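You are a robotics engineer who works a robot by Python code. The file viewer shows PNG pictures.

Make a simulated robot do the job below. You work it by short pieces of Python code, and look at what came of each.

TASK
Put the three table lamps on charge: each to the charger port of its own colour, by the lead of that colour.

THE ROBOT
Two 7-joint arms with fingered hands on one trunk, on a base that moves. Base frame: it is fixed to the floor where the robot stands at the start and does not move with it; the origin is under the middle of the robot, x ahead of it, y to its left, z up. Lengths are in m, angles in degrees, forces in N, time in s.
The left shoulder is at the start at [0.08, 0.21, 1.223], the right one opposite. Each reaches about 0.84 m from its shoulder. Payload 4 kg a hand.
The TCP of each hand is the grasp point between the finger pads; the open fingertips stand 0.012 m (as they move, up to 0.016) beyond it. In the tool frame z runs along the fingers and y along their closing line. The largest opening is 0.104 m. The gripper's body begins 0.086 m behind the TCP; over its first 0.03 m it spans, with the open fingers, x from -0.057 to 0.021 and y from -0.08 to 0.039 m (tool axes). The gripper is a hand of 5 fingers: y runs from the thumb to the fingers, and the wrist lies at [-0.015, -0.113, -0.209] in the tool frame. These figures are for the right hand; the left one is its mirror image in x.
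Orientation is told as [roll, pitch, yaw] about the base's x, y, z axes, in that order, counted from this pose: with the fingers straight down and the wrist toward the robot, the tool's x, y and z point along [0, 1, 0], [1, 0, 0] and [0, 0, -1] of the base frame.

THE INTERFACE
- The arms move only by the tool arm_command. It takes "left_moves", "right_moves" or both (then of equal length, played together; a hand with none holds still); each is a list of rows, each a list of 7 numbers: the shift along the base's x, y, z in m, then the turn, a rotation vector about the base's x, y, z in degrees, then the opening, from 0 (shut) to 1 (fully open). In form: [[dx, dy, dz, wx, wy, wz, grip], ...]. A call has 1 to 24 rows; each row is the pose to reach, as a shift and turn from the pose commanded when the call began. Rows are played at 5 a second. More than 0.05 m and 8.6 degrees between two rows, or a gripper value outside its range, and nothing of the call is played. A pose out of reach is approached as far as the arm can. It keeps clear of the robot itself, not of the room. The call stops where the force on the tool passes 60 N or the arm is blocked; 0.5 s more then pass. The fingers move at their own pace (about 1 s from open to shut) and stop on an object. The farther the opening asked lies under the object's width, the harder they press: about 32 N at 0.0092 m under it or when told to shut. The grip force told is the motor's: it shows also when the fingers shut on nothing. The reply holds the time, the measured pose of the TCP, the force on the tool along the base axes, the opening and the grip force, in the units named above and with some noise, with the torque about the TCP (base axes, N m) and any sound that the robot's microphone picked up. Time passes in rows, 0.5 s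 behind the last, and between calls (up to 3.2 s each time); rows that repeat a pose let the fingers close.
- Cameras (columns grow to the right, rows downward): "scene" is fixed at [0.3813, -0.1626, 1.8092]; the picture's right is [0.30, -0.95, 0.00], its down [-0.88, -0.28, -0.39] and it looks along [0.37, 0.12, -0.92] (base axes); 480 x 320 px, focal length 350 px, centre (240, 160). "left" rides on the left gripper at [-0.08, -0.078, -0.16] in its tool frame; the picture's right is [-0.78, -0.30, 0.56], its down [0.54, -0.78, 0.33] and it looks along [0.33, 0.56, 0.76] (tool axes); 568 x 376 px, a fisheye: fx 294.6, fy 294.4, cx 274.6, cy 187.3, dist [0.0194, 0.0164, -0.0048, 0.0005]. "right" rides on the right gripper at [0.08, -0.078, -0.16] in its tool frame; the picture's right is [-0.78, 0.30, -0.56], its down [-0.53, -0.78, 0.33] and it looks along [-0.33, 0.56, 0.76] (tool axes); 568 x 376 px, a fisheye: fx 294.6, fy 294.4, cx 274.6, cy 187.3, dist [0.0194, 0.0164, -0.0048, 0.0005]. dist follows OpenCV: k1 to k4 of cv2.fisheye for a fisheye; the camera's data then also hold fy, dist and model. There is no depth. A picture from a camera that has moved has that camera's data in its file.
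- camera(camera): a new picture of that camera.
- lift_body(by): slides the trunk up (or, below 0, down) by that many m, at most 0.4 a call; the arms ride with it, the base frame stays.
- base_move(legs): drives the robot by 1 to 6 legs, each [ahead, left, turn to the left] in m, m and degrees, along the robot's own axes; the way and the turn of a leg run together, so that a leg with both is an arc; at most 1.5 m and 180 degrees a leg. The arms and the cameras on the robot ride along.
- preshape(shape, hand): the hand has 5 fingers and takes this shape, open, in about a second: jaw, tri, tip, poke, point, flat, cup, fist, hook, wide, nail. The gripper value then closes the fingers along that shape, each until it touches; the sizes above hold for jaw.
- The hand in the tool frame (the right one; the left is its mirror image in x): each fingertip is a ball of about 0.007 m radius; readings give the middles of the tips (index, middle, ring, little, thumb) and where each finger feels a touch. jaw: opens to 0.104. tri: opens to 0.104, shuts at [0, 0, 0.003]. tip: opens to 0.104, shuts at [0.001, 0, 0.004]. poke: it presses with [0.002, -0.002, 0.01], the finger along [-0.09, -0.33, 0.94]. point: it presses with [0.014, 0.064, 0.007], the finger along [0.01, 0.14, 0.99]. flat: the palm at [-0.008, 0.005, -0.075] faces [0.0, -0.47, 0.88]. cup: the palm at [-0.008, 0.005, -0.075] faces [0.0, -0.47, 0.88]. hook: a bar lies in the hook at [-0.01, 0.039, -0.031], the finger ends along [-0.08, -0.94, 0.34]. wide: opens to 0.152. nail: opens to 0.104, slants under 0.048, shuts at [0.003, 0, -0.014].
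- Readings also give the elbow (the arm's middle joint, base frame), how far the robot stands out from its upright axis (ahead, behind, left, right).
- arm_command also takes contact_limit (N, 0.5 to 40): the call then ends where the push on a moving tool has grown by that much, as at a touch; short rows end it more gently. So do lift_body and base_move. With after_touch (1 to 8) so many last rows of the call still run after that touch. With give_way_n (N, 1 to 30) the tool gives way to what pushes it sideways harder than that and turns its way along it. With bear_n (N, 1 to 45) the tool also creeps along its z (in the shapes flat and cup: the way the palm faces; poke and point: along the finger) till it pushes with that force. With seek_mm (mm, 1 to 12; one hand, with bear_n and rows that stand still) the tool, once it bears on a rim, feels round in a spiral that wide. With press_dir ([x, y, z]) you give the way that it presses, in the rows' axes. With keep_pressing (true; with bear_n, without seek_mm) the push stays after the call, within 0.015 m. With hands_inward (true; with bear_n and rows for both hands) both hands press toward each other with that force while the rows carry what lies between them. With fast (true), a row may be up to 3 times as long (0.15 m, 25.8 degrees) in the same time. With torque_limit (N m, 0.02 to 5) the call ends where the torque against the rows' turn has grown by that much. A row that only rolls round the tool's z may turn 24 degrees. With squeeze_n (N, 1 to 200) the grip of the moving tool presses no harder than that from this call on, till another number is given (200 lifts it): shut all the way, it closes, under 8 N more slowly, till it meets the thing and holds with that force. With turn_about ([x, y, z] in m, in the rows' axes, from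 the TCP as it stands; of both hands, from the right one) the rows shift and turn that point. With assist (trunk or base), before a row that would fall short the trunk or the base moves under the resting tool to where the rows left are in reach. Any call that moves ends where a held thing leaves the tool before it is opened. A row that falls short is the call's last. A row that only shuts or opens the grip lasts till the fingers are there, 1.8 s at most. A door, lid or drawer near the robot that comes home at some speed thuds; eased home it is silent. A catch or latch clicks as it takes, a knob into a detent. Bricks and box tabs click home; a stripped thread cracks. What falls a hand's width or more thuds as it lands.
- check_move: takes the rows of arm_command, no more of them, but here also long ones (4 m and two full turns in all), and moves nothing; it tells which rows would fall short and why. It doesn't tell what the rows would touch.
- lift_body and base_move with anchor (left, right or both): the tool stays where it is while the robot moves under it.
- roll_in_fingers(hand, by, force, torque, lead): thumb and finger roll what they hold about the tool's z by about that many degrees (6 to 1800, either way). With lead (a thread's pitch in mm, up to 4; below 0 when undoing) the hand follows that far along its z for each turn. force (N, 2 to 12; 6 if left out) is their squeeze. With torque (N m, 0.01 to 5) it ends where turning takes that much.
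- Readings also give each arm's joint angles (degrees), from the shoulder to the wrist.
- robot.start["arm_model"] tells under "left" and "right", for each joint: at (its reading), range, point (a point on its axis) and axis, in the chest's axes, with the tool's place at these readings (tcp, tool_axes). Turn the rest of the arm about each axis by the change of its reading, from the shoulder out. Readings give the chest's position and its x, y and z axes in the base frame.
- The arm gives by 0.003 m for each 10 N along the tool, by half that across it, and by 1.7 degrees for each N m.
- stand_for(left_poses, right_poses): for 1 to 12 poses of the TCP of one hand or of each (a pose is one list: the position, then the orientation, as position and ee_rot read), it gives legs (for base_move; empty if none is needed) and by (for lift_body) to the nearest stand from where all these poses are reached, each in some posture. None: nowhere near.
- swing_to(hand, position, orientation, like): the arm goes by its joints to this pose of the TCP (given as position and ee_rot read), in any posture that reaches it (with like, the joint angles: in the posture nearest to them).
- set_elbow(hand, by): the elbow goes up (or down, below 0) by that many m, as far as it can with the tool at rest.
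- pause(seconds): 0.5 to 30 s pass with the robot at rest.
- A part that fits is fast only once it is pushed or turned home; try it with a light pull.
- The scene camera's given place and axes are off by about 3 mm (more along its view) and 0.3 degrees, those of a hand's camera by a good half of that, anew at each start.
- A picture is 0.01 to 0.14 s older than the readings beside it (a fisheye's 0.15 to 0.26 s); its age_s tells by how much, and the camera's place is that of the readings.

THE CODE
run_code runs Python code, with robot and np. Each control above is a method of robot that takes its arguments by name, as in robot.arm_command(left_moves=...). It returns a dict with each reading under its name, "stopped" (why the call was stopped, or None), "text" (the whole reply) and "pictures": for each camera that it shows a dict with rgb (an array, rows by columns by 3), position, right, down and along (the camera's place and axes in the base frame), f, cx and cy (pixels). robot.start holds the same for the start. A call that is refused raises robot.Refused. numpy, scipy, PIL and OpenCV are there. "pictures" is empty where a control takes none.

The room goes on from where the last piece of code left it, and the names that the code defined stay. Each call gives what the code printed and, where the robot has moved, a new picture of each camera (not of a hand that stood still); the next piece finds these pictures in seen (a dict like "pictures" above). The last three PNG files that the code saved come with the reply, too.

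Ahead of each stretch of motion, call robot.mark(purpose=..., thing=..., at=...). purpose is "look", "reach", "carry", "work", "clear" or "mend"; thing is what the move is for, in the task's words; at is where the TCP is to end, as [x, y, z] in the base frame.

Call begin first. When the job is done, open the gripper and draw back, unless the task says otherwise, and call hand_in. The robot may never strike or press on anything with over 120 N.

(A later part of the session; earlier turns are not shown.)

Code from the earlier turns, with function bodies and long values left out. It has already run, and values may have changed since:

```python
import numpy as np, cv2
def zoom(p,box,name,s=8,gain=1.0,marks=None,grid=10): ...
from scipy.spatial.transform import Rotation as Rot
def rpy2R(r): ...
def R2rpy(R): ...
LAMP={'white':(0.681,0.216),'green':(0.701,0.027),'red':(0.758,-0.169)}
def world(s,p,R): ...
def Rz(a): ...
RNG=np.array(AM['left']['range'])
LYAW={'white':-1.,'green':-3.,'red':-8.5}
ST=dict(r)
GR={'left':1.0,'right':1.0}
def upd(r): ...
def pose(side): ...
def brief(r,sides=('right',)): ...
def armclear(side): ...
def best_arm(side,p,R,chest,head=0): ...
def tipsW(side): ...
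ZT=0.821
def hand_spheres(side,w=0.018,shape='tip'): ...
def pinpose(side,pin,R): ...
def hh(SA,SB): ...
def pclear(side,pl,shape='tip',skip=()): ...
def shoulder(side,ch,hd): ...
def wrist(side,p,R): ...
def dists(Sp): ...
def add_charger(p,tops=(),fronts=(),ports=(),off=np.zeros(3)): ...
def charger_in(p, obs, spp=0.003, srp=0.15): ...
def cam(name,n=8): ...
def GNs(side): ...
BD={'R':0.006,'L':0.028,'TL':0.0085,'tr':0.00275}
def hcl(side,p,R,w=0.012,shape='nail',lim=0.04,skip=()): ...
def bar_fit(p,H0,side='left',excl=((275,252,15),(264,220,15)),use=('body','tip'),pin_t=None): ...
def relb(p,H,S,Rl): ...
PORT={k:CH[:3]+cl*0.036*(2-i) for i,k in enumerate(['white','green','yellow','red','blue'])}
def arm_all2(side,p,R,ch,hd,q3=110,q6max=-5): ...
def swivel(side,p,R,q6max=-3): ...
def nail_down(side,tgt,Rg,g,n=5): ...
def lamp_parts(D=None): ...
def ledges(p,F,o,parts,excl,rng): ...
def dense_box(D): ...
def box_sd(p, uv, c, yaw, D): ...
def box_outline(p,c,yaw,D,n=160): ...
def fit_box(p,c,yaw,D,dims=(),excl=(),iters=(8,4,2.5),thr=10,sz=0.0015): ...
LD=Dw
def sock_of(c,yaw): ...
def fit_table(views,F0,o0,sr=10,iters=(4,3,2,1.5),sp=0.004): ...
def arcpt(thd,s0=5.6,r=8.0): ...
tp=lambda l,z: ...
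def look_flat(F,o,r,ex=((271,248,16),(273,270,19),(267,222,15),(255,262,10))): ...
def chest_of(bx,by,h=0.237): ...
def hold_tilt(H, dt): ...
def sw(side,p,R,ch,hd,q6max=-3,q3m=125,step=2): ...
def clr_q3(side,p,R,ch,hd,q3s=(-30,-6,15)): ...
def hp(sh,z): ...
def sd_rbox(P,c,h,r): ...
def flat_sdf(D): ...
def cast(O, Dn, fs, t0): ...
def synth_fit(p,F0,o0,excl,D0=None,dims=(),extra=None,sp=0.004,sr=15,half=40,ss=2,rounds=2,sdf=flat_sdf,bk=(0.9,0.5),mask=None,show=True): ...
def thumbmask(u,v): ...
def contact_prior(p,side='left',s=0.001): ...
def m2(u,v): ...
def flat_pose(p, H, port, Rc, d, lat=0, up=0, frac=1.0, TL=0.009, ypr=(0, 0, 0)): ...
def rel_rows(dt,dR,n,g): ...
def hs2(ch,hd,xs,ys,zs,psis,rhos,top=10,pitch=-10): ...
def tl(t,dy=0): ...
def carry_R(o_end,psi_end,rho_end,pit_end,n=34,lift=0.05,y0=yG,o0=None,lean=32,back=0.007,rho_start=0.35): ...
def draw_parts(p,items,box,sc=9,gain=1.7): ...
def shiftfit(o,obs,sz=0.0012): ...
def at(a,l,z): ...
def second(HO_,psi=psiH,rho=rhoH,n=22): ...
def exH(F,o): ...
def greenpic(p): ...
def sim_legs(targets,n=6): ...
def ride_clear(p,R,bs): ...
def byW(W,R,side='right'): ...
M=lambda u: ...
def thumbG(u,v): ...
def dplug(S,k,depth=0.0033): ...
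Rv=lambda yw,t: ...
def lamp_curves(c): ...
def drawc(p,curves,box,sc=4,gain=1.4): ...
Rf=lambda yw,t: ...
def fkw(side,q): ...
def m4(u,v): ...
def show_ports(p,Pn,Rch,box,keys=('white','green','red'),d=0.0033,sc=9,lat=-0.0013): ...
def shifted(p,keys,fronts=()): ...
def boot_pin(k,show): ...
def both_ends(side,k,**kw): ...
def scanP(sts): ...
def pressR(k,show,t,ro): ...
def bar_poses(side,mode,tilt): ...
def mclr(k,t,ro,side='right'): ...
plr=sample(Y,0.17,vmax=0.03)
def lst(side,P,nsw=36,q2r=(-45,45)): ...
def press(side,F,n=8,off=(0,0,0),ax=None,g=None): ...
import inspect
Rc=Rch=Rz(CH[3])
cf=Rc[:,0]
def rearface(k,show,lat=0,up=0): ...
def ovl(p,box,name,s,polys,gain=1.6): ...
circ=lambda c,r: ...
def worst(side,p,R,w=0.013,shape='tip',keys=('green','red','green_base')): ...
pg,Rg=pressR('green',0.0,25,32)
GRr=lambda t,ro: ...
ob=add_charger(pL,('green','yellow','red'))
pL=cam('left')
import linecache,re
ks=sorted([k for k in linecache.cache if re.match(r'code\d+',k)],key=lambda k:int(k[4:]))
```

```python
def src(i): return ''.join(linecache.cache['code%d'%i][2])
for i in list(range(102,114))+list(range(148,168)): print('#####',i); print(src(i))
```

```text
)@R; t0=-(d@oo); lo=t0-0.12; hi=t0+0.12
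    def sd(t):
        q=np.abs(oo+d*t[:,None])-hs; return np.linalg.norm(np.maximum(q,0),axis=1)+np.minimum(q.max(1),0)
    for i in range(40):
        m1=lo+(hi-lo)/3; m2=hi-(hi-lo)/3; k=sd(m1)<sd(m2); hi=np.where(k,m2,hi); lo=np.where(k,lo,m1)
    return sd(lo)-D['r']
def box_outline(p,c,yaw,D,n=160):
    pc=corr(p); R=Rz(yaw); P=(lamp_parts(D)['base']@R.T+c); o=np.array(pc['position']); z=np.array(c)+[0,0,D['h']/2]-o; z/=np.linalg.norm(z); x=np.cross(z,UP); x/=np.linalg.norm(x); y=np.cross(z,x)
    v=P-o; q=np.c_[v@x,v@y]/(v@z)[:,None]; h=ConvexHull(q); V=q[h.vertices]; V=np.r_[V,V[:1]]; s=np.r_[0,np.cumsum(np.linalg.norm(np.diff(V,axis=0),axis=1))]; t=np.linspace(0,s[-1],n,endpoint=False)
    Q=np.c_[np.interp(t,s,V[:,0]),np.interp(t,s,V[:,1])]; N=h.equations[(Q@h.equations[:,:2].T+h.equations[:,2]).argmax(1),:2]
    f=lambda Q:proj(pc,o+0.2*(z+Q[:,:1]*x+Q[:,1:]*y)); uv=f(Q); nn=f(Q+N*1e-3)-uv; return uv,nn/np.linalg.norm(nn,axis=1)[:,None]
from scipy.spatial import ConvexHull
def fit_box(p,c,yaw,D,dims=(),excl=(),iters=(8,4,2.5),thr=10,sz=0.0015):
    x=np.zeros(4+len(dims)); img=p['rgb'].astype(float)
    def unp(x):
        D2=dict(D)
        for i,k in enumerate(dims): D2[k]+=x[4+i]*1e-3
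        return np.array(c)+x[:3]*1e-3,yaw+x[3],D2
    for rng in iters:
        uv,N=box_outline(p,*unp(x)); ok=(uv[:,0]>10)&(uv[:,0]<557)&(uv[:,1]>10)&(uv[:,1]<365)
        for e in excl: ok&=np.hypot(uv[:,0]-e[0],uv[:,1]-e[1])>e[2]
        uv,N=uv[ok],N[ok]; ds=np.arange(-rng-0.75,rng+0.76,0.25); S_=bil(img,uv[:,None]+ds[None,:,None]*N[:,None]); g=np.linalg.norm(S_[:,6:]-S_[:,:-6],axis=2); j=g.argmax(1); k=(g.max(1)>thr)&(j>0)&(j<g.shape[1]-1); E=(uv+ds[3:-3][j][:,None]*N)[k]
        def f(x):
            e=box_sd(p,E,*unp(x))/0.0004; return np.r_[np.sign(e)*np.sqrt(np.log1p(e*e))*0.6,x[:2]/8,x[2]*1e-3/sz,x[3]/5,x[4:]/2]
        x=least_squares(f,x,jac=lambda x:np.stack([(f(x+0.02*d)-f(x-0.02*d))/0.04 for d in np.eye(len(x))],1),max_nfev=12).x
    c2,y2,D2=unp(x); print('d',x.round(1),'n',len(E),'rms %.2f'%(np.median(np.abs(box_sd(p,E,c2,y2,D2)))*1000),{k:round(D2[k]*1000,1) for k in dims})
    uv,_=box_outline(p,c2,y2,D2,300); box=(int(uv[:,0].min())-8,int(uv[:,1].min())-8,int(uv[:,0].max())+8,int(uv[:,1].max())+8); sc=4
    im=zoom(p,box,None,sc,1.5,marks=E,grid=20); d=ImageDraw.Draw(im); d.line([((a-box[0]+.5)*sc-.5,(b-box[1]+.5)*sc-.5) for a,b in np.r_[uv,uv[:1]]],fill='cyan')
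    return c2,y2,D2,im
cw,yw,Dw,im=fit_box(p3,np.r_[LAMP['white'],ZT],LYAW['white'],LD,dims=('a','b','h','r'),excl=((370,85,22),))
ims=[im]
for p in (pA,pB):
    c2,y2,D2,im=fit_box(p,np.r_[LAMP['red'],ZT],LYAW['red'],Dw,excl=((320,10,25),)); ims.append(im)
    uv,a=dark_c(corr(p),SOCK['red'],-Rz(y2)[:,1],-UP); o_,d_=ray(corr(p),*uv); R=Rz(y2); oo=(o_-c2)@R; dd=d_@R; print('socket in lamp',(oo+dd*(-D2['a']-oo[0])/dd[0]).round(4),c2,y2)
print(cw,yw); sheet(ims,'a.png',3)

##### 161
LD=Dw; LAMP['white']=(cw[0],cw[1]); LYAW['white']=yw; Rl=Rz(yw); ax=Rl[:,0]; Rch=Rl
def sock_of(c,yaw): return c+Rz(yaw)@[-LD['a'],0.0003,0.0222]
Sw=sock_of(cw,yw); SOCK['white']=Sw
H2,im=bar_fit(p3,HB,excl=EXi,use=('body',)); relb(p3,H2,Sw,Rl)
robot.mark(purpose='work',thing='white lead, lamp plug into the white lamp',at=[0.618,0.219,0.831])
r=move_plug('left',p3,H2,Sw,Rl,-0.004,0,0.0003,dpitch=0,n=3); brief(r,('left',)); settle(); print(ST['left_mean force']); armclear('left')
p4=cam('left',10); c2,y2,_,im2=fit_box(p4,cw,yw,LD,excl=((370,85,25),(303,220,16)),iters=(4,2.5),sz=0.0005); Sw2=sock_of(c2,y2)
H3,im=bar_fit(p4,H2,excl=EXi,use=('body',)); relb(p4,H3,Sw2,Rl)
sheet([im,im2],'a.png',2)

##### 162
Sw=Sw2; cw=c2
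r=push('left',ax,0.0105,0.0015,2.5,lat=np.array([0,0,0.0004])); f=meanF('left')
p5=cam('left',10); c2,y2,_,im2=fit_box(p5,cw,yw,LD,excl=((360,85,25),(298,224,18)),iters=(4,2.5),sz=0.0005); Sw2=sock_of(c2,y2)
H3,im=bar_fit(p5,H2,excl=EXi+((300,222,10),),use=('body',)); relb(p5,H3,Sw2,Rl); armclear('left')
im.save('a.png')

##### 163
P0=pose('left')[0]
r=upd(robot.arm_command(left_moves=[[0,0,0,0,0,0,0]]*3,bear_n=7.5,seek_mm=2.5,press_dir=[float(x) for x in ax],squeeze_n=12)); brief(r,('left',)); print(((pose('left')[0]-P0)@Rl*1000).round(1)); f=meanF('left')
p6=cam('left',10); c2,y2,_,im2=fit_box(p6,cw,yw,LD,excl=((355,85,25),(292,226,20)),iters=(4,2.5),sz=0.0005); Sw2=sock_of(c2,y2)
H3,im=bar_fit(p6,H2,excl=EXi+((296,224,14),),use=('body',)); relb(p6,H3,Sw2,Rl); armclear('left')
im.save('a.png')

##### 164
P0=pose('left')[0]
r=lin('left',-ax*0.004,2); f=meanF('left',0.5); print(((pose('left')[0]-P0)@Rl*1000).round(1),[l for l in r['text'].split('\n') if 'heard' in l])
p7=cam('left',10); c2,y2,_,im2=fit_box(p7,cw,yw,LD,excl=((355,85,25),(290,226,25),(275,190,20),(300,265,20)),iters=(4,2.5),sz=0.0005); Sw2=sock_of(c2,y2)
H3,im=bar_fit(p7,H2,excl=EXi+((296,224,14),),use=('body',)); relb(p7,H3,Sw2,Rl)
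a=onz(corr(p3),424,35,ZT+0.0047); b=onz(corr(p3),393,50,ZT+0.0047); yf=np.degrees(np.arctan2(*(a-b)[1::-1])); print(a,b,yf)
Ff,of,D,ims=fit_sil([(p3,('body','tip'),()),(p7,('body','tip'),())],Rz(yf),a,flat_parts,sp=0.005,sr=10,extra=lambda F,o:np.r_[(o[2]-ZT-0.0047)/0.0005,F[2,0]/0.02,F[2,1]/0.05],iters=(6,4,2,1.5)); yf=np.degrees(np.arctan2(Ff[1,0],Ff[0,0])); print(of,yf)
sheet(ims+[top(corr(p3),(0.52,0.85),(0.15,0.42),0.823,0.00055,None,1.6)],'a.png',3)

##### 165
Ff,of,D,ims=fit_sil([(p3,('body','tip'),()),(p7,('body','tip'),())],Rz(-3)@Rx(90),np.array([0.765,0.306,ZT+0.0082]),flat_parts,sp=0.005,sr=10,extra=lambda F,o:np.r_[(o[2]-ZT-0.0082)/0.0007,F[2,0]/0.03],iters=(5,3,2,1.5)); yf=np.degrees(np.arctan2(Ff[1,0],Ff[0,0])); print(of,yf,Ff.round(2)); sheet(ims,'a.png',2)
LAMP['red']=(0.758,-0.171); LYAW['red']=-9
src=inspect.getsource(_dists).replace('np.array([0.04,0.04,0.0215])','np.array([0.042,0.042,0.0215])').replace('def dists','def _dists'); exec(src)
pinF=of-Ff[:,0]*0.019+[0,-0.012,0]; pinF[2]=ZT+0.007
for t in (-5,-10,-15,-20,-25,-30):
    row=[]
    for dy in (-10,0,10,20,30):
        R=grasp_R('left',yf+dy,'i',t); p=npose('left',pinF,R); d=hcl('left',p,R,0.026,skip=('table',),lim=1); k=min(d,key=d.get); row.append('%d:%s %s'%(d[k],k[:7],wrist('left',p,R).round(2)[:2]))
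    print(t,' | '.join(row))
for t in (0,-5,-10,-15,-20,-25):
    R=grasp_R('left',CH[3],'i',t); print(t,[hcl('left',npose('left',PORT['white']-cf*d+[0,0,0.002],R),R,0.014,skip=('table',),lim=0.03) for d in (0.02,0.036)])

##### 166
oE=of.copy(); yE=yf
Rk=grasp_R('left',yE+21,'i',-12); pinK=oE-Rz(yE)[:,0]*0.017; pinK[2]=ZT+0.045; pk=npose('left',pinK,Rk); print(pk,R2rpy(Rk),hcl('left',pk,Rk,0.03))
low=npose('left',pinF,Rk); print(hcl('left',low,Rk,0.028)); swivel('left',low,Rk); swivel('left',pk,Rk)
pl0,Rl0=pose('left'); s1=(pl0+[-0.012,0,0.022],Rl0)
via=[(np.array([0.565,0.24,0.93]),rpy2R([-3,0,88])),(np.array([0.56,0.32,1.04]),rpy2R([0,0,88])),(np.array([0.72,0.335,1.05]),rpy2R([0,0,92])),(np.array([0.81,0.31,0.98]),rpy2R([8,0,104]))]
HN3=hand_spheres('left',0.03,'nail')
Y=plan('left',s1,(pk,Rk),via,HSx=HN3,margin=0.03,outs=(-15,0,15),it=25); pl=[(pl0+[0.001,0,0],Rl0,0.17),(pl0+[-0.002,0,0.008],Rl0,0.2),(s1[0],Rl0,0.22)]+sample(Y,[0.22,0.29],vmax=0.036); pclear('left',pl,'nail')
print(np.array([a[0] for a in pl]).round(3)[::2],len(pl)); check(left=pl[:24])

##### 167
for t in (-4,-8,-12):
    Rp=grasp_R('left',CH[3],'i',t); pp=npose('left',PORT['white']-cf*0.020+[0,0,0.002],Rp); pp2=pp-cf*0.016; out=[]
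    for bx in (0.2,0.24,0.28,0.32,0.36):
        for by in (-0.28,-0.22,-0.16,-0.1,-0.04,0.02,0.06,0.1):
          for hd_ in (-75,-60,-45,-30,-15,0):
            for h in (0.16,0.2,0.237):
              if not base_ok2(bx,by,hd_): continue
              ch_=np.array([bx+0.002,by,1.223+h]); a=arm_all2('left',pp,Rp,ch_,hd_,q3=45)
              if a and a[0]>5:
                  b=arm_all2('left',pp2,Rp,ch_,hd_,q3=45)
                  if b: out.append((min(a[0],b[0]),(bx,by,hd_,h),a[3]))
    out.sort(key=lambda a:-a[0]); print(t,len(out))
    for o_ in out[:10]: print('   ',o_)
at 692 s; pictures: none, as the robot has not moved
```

```python
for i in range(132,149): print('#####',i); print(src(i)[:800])
ch=np.array(ST['chest position']); hd=-3.5
for tilt in (15,20,25,30):
    P1,P2=bar_poses('right','l',tilt); print(tilt,R2rpy(P1[1]).round(),R2rpy(P2[1]).round(),hcl('right',*P1,w=0.022),hcl('right',*P2),'\n      pick',sw('right',*P1,ch,hd,q3m=100,step=3),'\n      lamp',sw('right',*P2,ch,hd,q3m=100,step=3))
```

```text
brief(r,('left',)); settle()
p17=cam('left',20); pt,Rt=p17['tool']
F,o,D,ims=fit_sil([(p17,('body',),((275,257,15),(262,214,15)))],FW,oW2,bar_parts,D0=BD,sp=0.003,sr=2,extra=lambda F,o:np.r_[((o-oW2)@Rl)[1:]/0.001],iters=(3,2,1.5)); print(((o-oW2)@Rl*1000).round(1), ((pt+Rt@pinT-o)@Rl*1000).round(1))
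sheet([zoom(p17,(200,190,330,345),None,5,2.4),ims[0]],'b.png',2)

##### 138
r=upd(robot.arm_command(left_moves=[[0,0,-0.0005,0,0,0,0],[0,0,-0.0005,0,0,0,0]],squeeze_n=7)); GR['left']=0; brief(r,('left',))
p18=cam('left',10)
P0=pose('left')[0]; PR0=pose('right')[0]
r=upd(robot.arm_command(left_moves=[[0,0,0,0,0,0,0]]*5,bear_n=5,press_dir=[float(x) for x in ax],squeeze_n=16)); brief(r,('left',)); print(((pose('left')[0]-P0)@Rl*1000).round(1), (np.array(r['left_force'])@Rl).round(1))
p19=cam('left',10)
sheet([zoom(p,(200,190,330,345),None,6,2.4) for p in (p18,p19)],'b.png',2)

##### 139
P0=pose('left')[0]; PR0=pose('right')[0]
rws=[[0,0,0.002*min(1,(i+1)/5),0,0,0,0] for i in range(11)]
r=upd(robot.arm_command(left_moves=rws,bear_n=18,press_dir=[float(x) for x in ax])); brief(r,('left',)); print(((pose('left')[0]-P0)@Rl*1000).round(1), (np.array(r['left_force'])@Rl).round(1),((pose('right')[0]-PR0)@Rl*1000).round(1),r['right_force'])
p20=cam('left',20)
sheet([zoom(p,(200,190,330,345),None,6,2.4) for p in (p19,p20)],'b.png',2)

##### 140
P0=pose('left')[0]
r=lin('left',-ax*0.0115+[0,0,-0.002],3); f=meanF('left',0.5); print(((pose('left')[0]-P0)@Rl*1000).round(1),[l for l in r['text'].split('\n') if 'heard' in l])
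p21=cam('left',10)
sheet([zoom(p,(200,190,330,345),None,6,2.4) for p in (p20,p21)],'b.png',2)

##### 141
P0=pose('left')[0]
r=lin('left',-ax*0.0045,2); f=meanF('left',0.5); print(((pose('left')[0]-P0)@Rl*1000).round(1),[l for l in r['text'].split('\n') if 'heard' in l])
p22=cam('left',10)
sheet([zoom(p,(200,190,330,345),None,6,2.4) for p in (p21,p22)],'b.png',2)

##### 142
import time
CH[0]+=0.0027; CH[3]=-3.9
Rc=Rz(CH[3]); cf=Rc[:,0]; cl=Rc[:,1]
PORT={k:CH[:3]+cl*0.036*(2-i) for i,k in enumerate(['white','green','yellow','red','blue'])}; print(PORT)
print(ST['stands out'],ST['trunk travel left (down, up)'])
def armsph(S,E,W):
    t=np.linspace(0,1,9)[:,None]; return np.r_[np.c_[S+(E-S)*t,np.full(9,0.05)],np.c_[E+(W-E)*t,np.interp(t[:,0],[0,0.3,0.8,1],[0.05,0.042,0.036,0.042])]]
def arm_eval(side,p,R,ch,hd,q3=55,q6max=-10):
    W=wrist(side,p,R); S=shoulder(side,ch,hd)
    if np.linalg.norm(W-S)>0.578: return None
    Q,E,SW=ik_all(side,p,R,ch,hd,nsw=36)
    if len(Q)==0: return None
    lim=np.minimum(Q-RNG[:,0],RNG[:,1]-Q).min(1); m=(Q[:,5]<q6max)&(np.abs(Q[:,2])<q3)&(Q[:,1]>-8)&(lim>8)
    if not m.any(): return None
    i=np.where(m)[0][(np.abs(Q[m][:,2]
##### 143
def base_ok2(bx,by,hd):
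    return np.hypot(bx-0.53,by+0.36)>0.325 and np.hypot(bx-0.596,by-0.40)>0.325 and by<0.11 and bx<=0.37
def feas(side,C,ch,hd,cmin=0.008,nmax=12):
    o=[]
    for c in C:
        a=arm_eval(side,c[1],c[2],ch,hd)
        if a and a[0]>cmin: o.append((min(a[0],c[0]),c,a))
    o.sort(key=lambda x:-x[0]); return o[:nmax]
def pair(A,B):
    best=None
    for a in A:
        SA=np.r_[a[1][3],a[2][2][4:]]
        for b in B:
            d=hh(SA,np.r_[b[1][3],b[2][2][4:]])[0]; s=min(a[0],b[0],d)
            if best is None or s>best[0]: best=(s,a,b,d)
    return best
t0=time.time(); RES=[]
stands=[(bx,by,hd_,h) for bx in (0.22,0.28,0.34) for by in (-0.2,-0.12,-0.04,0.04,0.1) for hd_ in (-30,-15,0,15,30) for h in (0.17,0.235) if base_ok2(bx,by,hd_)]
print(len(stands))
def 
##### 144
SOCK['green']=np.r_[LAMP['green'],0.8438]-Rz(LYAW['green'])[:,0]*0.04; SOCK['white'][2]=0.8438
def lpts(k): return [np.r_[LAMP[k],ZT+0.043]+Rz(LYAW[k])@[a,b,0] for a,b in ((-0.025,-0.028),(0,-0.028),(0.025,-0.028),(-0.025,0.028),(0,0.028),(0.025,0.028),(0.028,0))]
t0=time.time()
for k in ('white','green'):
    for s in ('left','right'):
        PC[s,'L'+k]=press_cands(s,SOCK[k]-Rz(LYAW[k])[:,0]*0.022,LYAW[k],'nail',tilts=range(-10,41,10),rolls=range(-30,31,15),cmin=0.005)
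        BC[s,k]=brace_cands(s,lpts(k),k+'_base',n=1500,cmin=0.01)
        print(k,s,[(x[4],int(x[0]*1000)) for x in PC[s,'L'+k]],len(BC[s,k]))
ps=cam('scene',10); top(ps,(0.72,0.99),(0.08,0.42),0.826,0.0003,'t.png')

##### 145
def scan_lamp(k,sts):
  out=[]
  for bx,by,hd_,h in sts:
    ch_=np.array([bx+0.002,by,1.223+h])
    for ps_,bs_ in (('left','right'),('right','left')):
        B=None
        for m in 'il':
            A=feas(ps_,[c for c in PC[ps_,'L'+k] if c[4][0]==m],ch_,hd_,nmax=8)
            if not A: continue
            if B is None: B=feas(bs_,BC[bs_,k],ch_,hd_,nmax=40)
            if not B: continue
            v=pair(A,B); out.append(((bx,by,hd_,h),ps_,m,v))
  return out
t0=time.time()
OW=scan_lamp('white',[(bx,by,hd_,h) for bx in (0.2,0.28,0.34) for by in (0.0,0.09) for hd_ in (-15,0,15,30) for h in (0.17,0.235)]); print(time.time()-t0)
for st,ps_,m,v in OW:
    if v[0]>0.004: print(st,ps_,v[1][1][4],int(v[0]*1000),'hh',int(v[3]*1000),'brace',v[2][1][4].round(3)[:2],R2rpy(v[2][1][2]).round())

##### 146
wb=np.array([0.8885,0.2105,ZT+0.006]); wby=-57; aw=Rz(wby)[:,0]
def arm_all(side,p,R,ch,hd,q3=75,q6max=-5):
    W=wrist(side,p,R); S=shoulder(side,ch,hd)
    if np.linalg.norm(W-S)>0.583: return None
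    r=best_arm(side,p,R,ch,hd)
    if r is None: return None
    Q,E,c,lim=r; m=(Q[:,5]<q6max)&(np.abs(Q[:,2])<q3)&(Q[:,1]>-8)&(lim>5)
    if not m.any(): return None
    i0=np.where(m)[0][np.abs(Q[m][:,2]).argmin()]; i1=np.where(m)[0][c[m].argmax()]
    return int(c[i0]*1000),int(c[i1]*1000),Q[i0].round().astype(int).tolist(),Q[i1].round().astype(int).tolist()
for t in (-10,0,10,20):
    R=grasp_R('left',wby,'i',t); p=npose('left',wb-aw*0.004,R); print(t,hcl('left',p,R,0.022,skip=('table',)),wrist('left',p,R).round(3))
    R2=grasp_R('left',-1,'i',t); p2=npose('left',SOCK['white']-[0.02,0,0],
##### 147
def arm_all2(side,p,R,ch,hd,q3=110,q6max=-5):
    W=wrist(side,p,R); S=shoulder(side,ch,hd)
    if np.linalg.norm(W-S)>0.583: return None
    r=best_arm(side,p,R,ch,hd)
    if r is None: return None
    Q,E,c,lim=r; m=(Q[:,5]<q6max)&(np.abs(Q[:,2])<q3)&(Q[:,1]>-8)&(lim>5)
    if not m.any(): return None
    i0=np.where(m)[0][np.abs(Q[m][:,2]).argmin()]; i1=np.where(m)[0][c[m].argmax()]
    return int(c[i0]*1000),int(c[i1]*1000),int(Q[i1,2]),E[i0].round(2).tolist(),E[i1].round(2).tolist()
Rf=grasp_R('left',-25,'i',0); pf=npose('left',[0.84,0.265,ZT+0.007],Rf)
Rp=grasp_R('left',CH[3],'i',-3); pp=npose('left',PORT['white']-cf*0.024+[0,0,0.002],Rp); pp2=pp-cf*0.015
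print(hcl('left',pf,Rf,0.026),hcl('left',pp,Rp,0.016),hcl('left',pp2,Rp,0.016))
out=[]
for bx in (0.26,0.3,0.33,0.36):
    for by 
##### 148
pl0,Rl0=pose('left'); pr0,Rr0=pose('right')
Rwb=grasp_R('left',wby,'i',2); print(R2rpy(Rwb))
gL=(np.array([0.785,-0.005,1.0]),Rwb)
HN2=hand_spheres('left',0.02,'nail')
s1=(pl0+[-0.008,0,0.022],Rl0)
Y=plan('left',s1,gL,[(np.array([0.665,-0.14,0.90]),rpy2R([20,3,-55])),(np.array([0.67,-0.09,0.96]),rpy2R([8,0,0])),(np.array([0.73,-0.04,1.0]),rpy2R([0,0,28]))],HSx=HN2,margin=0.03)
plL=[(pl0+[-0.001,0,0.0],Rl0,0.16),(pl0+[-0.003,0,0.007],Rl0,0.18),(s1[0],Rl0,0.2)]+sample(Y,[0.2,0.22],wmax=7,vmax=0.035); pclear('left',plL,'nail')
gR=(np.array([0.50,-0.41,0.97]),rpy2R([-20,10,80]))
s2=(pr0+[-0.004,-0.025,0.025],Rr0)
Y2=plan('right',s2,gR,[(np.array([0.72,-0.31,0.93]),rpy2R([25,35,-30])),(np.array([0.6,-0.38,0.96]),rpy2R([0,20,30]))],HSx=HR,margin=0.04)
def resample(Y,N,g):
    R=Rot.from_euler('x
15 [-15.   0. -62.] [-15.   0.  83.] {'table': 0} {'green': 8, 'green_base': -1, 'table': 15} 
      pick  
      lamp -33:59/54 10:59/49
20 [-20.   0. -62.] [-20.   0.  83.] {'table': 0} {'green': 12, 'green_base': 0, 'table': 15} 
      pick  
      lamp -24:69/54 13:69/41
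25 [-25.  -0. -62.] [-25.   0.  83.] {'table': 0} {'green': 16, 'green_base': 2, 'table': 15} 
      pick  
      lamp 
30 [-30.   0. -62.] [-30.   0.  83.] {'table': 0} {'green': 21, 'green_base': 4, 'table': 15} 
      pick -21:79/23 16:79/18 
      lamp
at 692 s; pictures: none, as the robot has not moved
```

```python
print(RNG)
def lst2(side,P,ch,hd,nsw=24):
    r=best_arm(side,P[0],P[1],ch,hd)
    if r is None: print('none'); return
    Q,E,c,lim=r; m=(np.abs(Q[:,2])<100)&(np.abs(Q[:,0])<100)&(Q[:,5]<0); i=np.where(m)[0]; i=i[np.argsort(Q[i,2])][::2]
    for k in i: print('     ',Q[k].round().astype(int).tolist(),int(c[k]*1000),E[k].round(2))
for side,mode,tilt in (('right','l',28),('left','i',2)):
    P1,P2=bar_poses(side,mode,tilt); print(side,worst(side,*P2,shape='nail',keys=('green','green_base')))
    print('  pick',wrist(side,*P1).round(3)); lst2(side,P1,ch,hd); print('  lamp',wrist(side,*P2).round(3)); lst2(side,P2,ch,hd)
print(shoulder('right',ch,hd),shoulder('left',ch,hd))
```

```text
[[-107.  107.]
 [ -66.  124.]
 [-147.  147.]
 [   2.  147.]
 [-164.  164.]
 [-115.  115.]
 [-172.  172.]]
right [('green', 19, [-0.043, 0.003, -0.051, 0.009], [0.636, 0.051, 0.898]), ('green_base', 3, [-0.009, 0.003, -0.032, 0.009], [0.615, 0.054, 0.865])]
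  pick [ 0.572 -0.104  1.009]
      [56, -28, -47, 76, -73, -69, 73] 85 [ 0.31 -0.08  1.15]
      [51, -25, -47, 76, -69, -72, 74] 85 [ 0.3  -0.1   1.14]
      [46, -23, -46, 76, -65, -75, 75] 85 [ 0.3  -0.12  1.14]
      [72, -36, -45, 76, -87, -57, 70] 85 [ 0.33 -0.03  1.18]
      [75, -39, -44, 76, -91, -54, 70] 85 [ 0.34 -0.01  1.18]
      [34, -19, -43, 76, -58, -81, 78] 85 [ 0.3  -0.15  1.13]
      [86, -45, -40, 76, -104, -45, 72] 85 [0.38 0.02 1.21]
      [89, -47, -38, 76, -109, -42, 73] 85 [0.39 0.02 1.21]
      [96, -50, -35, 76, -120, -37, 77] 85 [0.42 0.03 1.23]
      [99, -52, -33, 76, -126, -34, 80] 85 [0.44 0.04 1.24]
      [-7, -12, -19, 76, -43, -90, 86] 85 [ 0.32 -0.22  1.12]
      [-38, -11, 3, 76, -35, -94, 91] 85 [ 0.33 -0.25  1.12]
      [-67, -13, 24, 76, -26, -97, 96] 85 [ 0.35 -0.28  1.12]
      [-89, -16, 37, 76, -18, -99, 102] 85 [ 0.38 -0.3   1.12]
  lamp [ 0.524 -0.053  1.024]
      [35, -30, -46, 80, 27, -32, -115] 84 [ 0.26 -0.12  1.16]
      [31, -28, -45, 80, 26, -31, -109] 84 [ 0.26 -0.13  1.15]
      [25, -25, -45, 80, 25, -29, -104] 84 [ 0.27 -0.15  1.14]
      [51, -39, -44, 80, 28, -38, -135] 84 [ 0.27 -0.05  1.18]
      [55, -41, -43, 80, 28, -39, -139] 84 [ 0.28 -0.03  1.19]
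      [13, -21, -41, 80, 21, -27, -91] 84 [ 0.28 -0.18  1.13]
      [66, -48, -39, 80, 26, -44, -152] 84 [0.3  0.01 1.22]
      [69, -50, -37, 80, 25, -45, -156] 84 [0.31 0.02 1.23]
      [-2, -17, -34, 80, 16, -25, -77] 84 [ 0.29 -0.21  1.13]
      [79, -55, -32, 80, 22, -49, -169] 84 [0.35 0.05 1.25]
      [-12, -15, -28, 80, 13, -24, -69] 84 [ 0.3  -0.23  1.12]
      [-24, -14, -21, 80, 10, -23, -62] 84 [ 0.31 -0.24  1.12]
      [-37, -13, -12, 80, 6, -23, -53] 84 [ 0.33 -0.26  1.12]
      [-66, -13, 9, 80, -2, -22, -37] 84 [ 0.35 -0.28  1.12]
      [-92, -15, 26, 80, -9, -23, -20] 84 [ 0.38 -0.3   1.12]
left [('green', 13, [-0.083, -0.083, -0.167, 0.021], [0.677, -0.041, 0.999]), ('green_base', 1, [-0.007, 0.042, -0.035, 0.009], [0.622, 0.092, 0.865])]
  pick [ 0.526 -0.128  1.022]
      [-31, 40, -99, 50, 8, -32, 72] 56 [0.59 0.12 1.18]
      [-31, 38, -95, 50, 7, -32, 69] 58 [0.59 0.12 1.17]
      [-30, 36, -90, 50, 5, -32, 65] 59 [0.58 0.13 1.17]
      [-30, 34, -86, 50, 4, -33, 61] 61 [0.57 0.14 1.16]
      [-31, 32, -81, 50, 3, -33, 57] 65 [0.56 0.14 1.15]
      [73, -42, -77, 50, -19, -23, -49] 133 [0.33 0.03 1.19]
      [74, -45, -73, 50, -18, -22, -54] 133 [0.33 0.02 1.2 ]
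      [75, -47, -69, 50, -18, -22, -59] 133 [0.33 0.01 1.21]
      [-35, 26, -64, 50, -1, -33, 45] 78 [0.53 0.15 1.13]
      [78, -52, -58, 50, -15, -20, -76] 133 [ 0.34 -0.02  1.23]
      [80, -54, -54, 50, -14, -19, -83] 133 [ 0.35 -0.03  1.24]
      [-41, 22, -49, 50, -3, -33, 37] 89 [0.5  0.15 1.13]
      [85, -59, -43, 50, -9, -18, -102] 133 [ 0.37 -0.05  1.27]
      [87, -60, -40, 50, -7, -18, -109] 133 [ 0.38 -0.05  1.27]
      [91, -63, -33, 50, -3, -17, -123] 133 [ 0.4  -0.06  1.29]
      [93, -64, -29, 50, -1, -17, -130] 133 [ 0.41 -0.06  1.29]
      [97, -66, -22, 50, 4, -17, -144] 133 [ 0.43 -0.07  1.3 ]
      [99, -66, -18, 50, 6, -17, -151] 133 [ 0.44 -0.07  1.31]
      [-70, 17, 1, 50, -9, -31, 18] 114 [0.44 0.14 1.12]
      [-83, 18, 23, 50, -12, -31, 10] 123 [0.42 0.14 1.12]
      [-94, 21, 42, 50, -14, -30, 1] 130 [0.4  0.12 1.12]
  lamp [ 0.575 -0.059  1.038]
      [67, -20, -98, 65, -52, -91, 132] 55 [0.36 0.13 1.13]
      [66, -23, -93, 65, -56, -89, 130] 55 [0.35 0.12 1.13]
      [66, -26, -89, 65, -60, -87, 129] 55 [0.34 0.11 1.14]
      [67, -28, -85, 65, -64, -85, 127] 55 [0.34 0.09 1.15]
      [67, -31, -81, 65, -68, -82, 126] 55 [0.33 0.08 1.15]
      [-2, 18, -77, 65, 4, -104, 160] 47 [0.51 0.22 1.12]
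      [71, -39, -71, 65, -81, -74, 124] 55 [0.33 0.04 1.18]
      [72, -41, -68, 65, -85, -72, 124] 55 [0.33 0.03 1.19]
      [75, -46, -62, 65, -93, -66, 124] 55 [0.34 0.01 1.21]
      [77, -49, -59, 65, -98, -64, 124] 55 [ 0.34 -0.    1.22]
      [81, -53, -53, 65, -107, -58, 125] 55 [ 0.35 -0.02  1.24]
      [83, -55, -50, 65, -111, -56, 126] 55 [ 0.36 -0.03  1.25]
      [88, -59, -44, 65, -122, -51, 129] 55 [ 0.38 -0.05  1.27]
      [92, -63, -38, 65, -133, -47, 134] 55 [ 0.4  -0.06  1.28]
      [-29, 9, -34, 65, -15, -103, 149] 55 [0.45 0.21 1.11]
      [-46, 8, -13, 65, -20, -102, 147] 55 [0.44 0.2  1.11]
      [-84, 9, 33, 65, -30, -100, 142] 55 [0.41 0.18 1.11]
[ 0.3952 -0.206   1.4089] [0.4208 0.2132 1.4086]
at 692 s; pictures: none, as the robot has not moved
```

```python
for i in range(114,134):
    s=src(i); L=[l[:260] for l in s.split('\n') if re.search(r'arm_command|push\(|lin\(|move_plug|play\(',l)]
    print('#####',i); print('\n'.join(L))
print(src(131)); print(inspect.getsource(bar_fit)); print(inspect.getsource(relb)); print(BD,LD,GNs('right'))
```

```text
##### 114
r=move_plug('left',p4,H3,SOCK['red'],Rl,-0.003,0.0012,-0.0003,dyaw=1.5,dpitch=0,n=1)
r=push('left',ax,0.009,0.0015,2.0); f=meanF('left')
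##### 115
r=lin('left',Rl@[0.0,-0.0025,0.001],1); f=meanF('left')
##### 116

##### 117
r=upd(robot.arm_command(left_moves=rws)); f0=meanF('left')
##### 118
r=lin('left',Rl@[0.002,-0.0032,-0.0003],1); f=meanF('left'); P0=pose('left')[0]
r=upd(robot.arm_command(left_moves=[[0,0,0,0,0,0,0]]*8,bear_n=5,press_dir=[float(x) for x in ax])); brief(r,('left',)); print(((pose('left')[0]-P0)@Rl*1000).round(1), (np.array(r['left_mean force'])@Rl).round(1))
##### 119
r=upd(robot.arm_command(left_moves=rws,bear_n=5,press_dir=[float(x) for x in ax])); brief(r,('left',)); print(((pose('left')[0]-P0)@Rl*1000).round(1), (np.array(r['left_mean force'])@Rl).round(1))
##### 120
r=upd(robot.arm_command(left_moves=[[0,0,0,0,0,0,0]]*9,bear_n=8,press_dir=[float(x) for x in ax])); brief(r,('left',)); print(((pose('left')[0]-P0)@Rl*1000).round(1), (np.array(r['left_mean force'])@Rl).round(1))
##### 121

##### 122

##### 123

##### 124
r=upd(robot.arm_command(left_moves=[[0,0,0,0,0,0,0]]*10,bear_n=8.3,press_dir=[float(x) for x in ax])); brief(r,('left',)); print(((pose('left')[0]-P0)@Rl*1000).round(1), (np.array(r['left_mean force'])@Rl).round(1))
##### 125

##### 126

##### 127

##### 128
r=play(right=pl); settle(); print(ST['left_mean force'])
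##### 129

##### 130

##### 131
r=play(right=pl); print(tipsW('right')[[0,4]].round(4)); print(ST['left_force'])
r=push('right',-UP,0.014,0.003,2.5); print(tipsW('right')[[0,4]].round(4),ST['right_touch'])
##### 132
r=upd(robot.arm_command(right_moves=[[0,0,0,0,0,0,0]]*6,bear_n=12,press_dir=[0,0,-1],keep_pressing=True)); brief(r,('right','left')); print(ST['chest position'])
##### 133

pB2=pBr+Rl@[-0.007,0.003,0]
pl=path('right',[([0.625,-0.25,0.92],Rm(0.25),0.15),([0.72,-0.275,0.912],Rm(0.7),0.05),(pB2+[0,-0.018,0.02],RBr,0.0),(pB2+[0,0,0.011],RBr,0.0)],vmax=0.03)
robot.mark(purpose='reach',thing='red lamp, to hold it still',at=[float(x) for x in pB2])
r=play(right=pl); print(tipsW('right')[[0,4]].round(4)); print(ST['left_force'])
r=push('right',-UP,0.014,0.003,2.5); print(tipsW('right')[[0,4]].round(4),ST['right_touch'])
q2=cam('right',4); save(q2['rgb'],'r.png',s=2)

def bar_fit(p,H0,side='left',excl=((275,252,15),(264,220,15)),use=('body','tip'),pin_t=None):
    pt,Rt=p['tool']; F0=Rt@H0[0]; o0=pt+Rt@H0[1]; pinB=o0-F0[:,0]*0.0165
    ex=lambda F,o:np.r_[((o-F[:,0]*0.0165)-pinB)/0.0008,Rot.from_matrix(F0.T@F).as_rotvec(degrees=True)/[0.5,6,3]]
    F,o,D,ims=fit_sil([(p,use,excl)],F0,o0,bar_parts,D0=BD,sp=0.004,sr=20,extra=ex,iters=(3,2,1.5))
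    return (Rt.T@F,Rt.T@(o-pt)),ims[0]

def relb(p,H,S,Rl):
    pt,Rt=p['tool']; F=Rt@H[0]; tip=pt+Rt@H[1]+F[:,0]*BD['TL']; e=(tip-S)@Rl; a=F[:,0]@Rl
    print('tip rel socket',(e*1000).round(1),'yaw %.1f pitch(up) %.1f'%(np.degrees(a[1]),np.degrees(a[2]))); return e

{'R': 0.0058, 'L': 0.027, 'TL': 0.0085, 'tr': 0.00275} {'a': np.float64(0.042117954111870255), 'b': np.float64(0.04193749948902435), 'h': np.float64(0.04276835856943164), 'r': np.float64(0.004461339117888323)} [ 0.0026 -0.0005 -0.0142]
at 692 s; pictures: none, as the robot has not moved
```

```python
import time; t0=time.time()
ch=np.array([0.338,0.005,1.408]); hd=-3.5
TILT=29
P1,P2=bar_poses('right','l',TILT)
SRi=np.r_[world(hand_spheres('right',0.012,'nail'),*P2),world(hand_spheres('right',0.012,'nail'),P2[0]-[0.025,0,0],P2[1])]
Rl=Rz(LYAW['green']); Lc=np.r_[LAMP['green'],ZT+0.043]
pl_,Rl_=pose('left'); print('wrist now',wrist('left',pl_,Rl_).round(3))
H=hand_spheres('left',0.002,'tip'); out=[]
rng=np.random.default_rng(1)
pts=[Lc+Rl@[a,b,0] for a,b in ((0.028,0.028),(0.028,0.01),(0.0,0.028),(-0.025,0.028))]
for R in Rot.random(9000,random_state=3).as_matrix():
    if R[2,2]>-0.6: continue
    c0=pts[rng.integers(len(pts))]; p=pinpose('left',c0+[0,0,0.007+0.007*abs(R[2,1])],R); Sp=world(H,p,R); D=dists(Sp)
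    if np.delete(D['green_base'],[0,1,2,12,13,14]).min()<0.003: continue
    c=min(v.min() for k,v in D.items() if k!='green_base'); 
    if c<0.014: continue
    d=hh(Sp,SRi)[0]
    if d<0.015: continue
    a=arm_all2('left',p,R,ch,hd,q3=70)
    if a is None or a[0]<15: continue
    out.append((min(c,d,a[0]/1000),c,d,a,p,R,c0))
out.sort(key=lambda x:-x[0]); print(len(out),time.time()-t0)
for o in out[:25]: print(int(o[0]*1000),int(o[1]*1000),int(o[2]*1000),o[3][:3],((o[6]-Lc)@Rl).round(3)[:2],R2rpy(o[5]).round(),'W',wrist('left',o[4],o[5]).round(2),'turn',np.degrees(Rot.from_matrix(o[5]@Rl_.T).magnitude()).round())
```

```text
wrist now [0.87  0.074 1.117]
6 3.6293957233428955
20 20 49 (29, 33, -12) [0.028 0.028] [34. 32. 90.] W [0.8  0.07 1.09] turn 40.0
19 21 42 (19, 36, 63) [0.028 0.028] [-12.  45.  10.] W [0.75 0.14 1.1 ] turn 40.0
18 18 42 (18, 33, 66) [0.028 0.028] [-18.  39.  -7.] W [0.75 0.14 1.1 ] turn 50.0
16 16 49 (38, 38, 2) [0.028 0.01 ] [-41.  27. -92.] W [0.85 0.08 1.06] turn 124.0
14 14 48 (28, 33, -17) [0.028 0.01 ] [-34.  31. -90.] W [0.83 0.06 1.08] turn 122.0
14 14 50 (29, 35, 8) [0.028 0.028] [-33.  28. -86.] W [0.83 0.1  1.08] turn 120.0
at 692 s; pictures: none, as the robot has not moved
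```

```python
def ev(p,R,excl=(0,1,2,12,13,14)):
    Sp=world(H,p,R); D=dists(Sp); b=np.delete(D['green_base'],list(excl)).min(); D.pop('green_base'); D['table']=D['table']+0.005
    k=min(D,key=lambda k:D[k].min()); return b,D[k].min(),k,hh(Sp,SRi)[0]
res=[]
for mode,off in (('back',(0.042+0.009,0.0,-0.009)),('back',(0.042+0.009,0.012,-0.009)),('top',(0.029,0.008,0.008)),('top',(0.029,0.02,0.008))):
  best=[]
  for ro in range(-40,51,10):
    for pi in range(0,61,10):
      for ya in range(-20,121,20):
        R=rpy2R([ro,pi,ya]); 
        if R[2,2]>-0.55: continue
        p=pinpose('left',Lc+Rl@off,R); b,c,k,d=ev(p,R)
        if b<0.002 or c<0.016: continue
        a=clr_q3('left',p,R,ch,hd,(10,30,50))
        if a is None: continue
        best.append((min(c*1000,a[1]),int(b*1000),int(c*1000),k,a,(ro,pi,ya),wrist('left',p,R).round(2),np.degrees(Rot.from_matrix(R@Rl_.T).magnitude()).round()))
  best.sort(key=lambda x:-x[0]); print(mode,off,len(best))
  for b in best[:7]: print('   ',b[1:])
```

```text
back (0.051000000000000004, 0.0, -0.009) 39
    (12, 25, 'table', [28, 26, 19], (0, 50, 40), array([0.78, 0.11, 1.08]), np.float64(31.0))
    (7, 24, 'table', [29, 25, 18], (10, 50, 60), array([0.78, 0.1 , 1.08]), np.float64(33.0))
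    (5, 24, 'table', [25, 28, 20], (20, 50, 80), array([0.79, 0.11, 1.07]), np.float64(41.0))
    (8, 23, 'green', [16, 25, 27], (40, 40, -20), array([ 0.7 , -0.09,  1.06]), np.float64(88.0))
    (8, 23, 'table', [32, 23, 11], (30, 50, 80), array([0.82, 0.09, 1.07]), np.float64(40.0))
    (4, 21, 'green', [40, 49, 51], (50, 30, -20), array([ 0.64, -0.1 ,  1.04]), np.float64(91.0))
    (13, 21, 'charger', [22, 29, 23], (-10, 50, 20), array([0.78, 0.12, 1.08]), np.float64(37.0))
back (0.051000000000000004, 0.012, -0.009) 49
    (5, 25, 'table', [34, 27, 15], (40, 40, 100), array([0.84, 0.09, 1.06]), np.float64(49.0))
    (14, 25, 'table', [22, 30, 26], (0, 50, 40), array([0.78, 0.12, 1.08]), np.float64(31.0))
    (3, 26, 'table', [31, 25, 17], (30, 40, 100), array([0.81, 0.1 , 1.08]), np.float64(50.0))
    (12, 24, 'table', [23, 31, 25], (10, 50, 60), array([0.78, 0.12, 1.08]), np.float64(33.0))
    (8, 24, 'table', [18, 28, 26], (20, 50, 80), array([0.79, 0.12, 1.07]), np.float64(41.0))
    (11, 23, 'table', [28, 28, 18], (30, 50, 80), array([0.83, 0.11, 1.07]), np.float64(40.0))
    (13, 22, 'green', [30, 25, 20], (-10, 40, 0), array([0.77, 0.1 , 1.09]), np.float64(45.0))
top (0.029, 0.008, 0.008) 0
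top (0.029, 0.02, 0.008) 3
    (3, 18, 'green', [22, 28, 36], (-20, 40, -20), array([0.77, 0.13, 1.09]), np.float64(61.0))
    (3, 16, 'green', [14, 17, 20], (-20, 40, 0), array([0.74, 0.15, 1.09]), np.float64(45.0))
    (3, 18, 'green', [-1, 3, 9], (-30, 40, -20), array([0.77, 0.16, 1.08]), np.float64(60.0))
at 692 s; pictures: none, as the robot has not moved
```

```python
print(len(plr))
for p,R,g in plr: print(p.round(3),R2rpy(R).round(),round(g,2),wrist('right',p,R).round(3))
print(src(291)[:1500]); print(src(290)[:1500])
```

```text
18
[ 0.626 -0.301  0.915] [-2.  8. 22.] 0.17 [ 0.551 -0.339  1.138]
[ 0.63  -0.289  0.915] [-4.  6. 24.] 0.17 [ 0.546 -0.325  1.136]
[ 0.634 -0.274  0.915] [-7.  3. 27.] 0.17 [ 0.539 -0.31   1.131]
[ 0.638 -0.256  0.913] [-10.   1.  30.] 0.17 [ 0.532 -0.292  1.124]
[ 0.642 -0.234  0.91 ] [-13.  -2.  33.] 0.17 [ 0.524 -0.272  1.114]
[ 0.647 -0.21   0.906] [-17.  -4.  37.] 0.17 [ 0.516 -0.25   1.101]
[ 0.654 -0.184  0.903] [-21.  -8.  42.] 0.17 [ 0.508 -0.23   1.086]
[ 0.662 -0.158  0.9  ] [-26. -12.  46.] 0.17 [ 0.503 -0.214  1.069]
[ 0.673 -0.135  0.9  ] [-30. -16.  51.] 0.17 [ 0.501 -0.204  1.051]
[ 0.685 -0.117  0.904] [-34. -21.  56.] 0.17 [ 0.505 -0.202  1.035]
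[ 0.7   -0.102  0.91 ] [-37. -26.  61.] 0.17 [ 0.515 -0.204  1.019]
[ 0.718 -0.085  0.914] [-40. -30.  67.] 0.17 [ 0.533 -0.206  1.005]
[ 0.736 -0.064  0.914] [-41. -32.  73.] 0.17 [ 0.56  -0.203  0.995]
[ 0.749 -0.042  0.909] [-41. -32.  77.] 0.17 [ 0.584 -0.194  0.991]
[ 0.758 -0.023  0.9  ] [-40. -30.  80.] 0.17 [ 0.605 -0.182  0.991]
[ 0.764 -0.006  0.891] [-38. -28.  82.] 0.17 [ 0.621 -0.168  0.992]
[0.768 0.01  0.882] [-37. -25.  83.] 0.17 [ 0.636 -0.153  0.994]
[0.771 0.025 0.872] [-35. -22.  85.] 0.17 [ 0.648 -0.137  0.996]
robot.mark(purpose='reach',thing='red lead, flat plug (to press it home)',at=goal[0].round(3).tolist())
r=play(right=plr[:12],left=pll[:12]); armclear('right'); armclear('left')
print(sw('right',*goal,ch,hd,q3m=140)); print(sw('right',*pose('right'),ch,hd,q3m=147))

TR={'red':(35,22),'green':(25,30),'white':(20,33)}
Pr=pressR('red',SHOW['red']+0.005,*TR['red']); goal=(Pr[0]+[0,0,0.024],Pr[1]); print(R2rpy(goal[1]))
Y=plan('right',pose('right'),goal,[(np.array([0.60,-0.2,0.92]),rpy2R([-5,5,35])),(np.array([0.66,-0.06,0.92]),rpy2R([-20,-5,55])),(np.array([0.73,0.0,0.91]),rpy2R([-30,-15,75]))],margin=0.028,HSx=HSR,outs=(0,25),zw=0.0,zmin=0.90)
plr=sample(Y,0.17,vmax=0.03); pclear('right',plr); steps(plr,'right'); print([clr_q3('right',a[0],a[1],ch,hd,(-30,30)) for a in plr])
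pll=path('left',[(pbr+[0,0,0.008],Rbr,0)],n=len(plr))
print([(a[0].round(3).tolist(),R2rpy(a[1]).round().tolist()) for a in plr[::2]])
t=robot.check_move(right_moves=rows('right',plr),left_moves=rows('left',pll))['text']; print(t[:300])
at 692 s; pictures: none, as the robot has not moved
```

```python
pr_,Rr_=pose('right')
robot.mark(purpose='clear',thing='green lead: flat plug',at=[*map(float,pr_+Rch@[-0.009,-0.004,0.022])])
W=[(-0.004,-0.0003,0.0004,0,0.0),(-0.008,-0.0005,0.0007,0,0.0),(-0.0105,-0.0005,0.0007,0,0.10),(-0.014,-0.0005,0.001,0,0.10),(-0.0185,-0.0005,0.004,0,0.10),(-0.0195,-0.001,0.012,0.3,0.11),(-0.0195,-0.004,0.021,0.7,0.12),(-0.0195,-0.010,0.025,1,0.12)]
dR=Rot.from_matrix(GRr(28,32)@Rr_.T).as_rotvec(degrees=True)
rw=[[*map(float,Rch@np.array(w[:3])),*map(float,dR*w[3]),w[4]] for w in W]
pl=[(pr_+cf*0.0095+np.array(a[:3]),Rot.from_rotvec(a[3:6],degrees=True).as_matrix()@Rr_,a[6]) for a in rw]; pclear('right',pl,skip=('table',))
print([clr_q3('right',a[0],a[1],ch,hd,(-40,-20,0)) for a in pl[-3:]]); print(ST['right_joint angles'])
r=upd(robot.arm_command(right_moves=rw)); GR['right']=0.12; brief(r,('right',)); armclear('right'); print(r['left_force'])
print(((tipsW('right')[[0,4]]-PORT['green'])@Rch*1000).round(1))
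pL=cam('left'); pR=cam('right')
ovl(pL,(245,275,400,376),'a.png',8,[(rearface(k,sh)[:2],c) for k in ('white','green','red') for sh,c in ((0.0,'cyan'),)],gain=1.5)
zoom(pR,(190,180,370,370),'b.png',s=6,gain=2.2)
```

```text
right 8 18:red 20:red 22:red 22:green_b 21:green_b 21:green 16:green 16:green
[[29, 29, 29], [30, 30, 30], [30, 30, 30]]
[-4.2, 16.8, -37.8, 41.2, 123.9, -32.8, -148.3]
stopped: None t 693.9
  right [0.7824, 0.0888, 0.8775] [-28.5, -32.3, 81.1] F [-0.4, 0.6, -0.1] T [0.03, 0.0, -0.01] w 0.0119 gf 0.0 
   q [2.5, 8.2, -37.6, 54.0, 115.6, -30.3, -146.4] E [0.4272, -0.2245, 1.1072]
  # left_still pressing with: 26
  # left_touch: [[-0.0042, -0.0076, 0.006], -, -, -, [0.0032, -0.0111, 0.0073]]
  # right joints allow a turn about the tool's z of: [20.0, -110.0]
right arm {'green': 47, 'red': 24}
right hand {'green': 16, 'green_base': 32, 'red': 28, 'charger': 32, 'table': 37}
[-0.4, 1.8, 26.2]
[[-40.2   1.1  36.4]
 [-39.8 -24.2  23.5]]
at 694 s; pictures: scene, right, a.png, b.png
```

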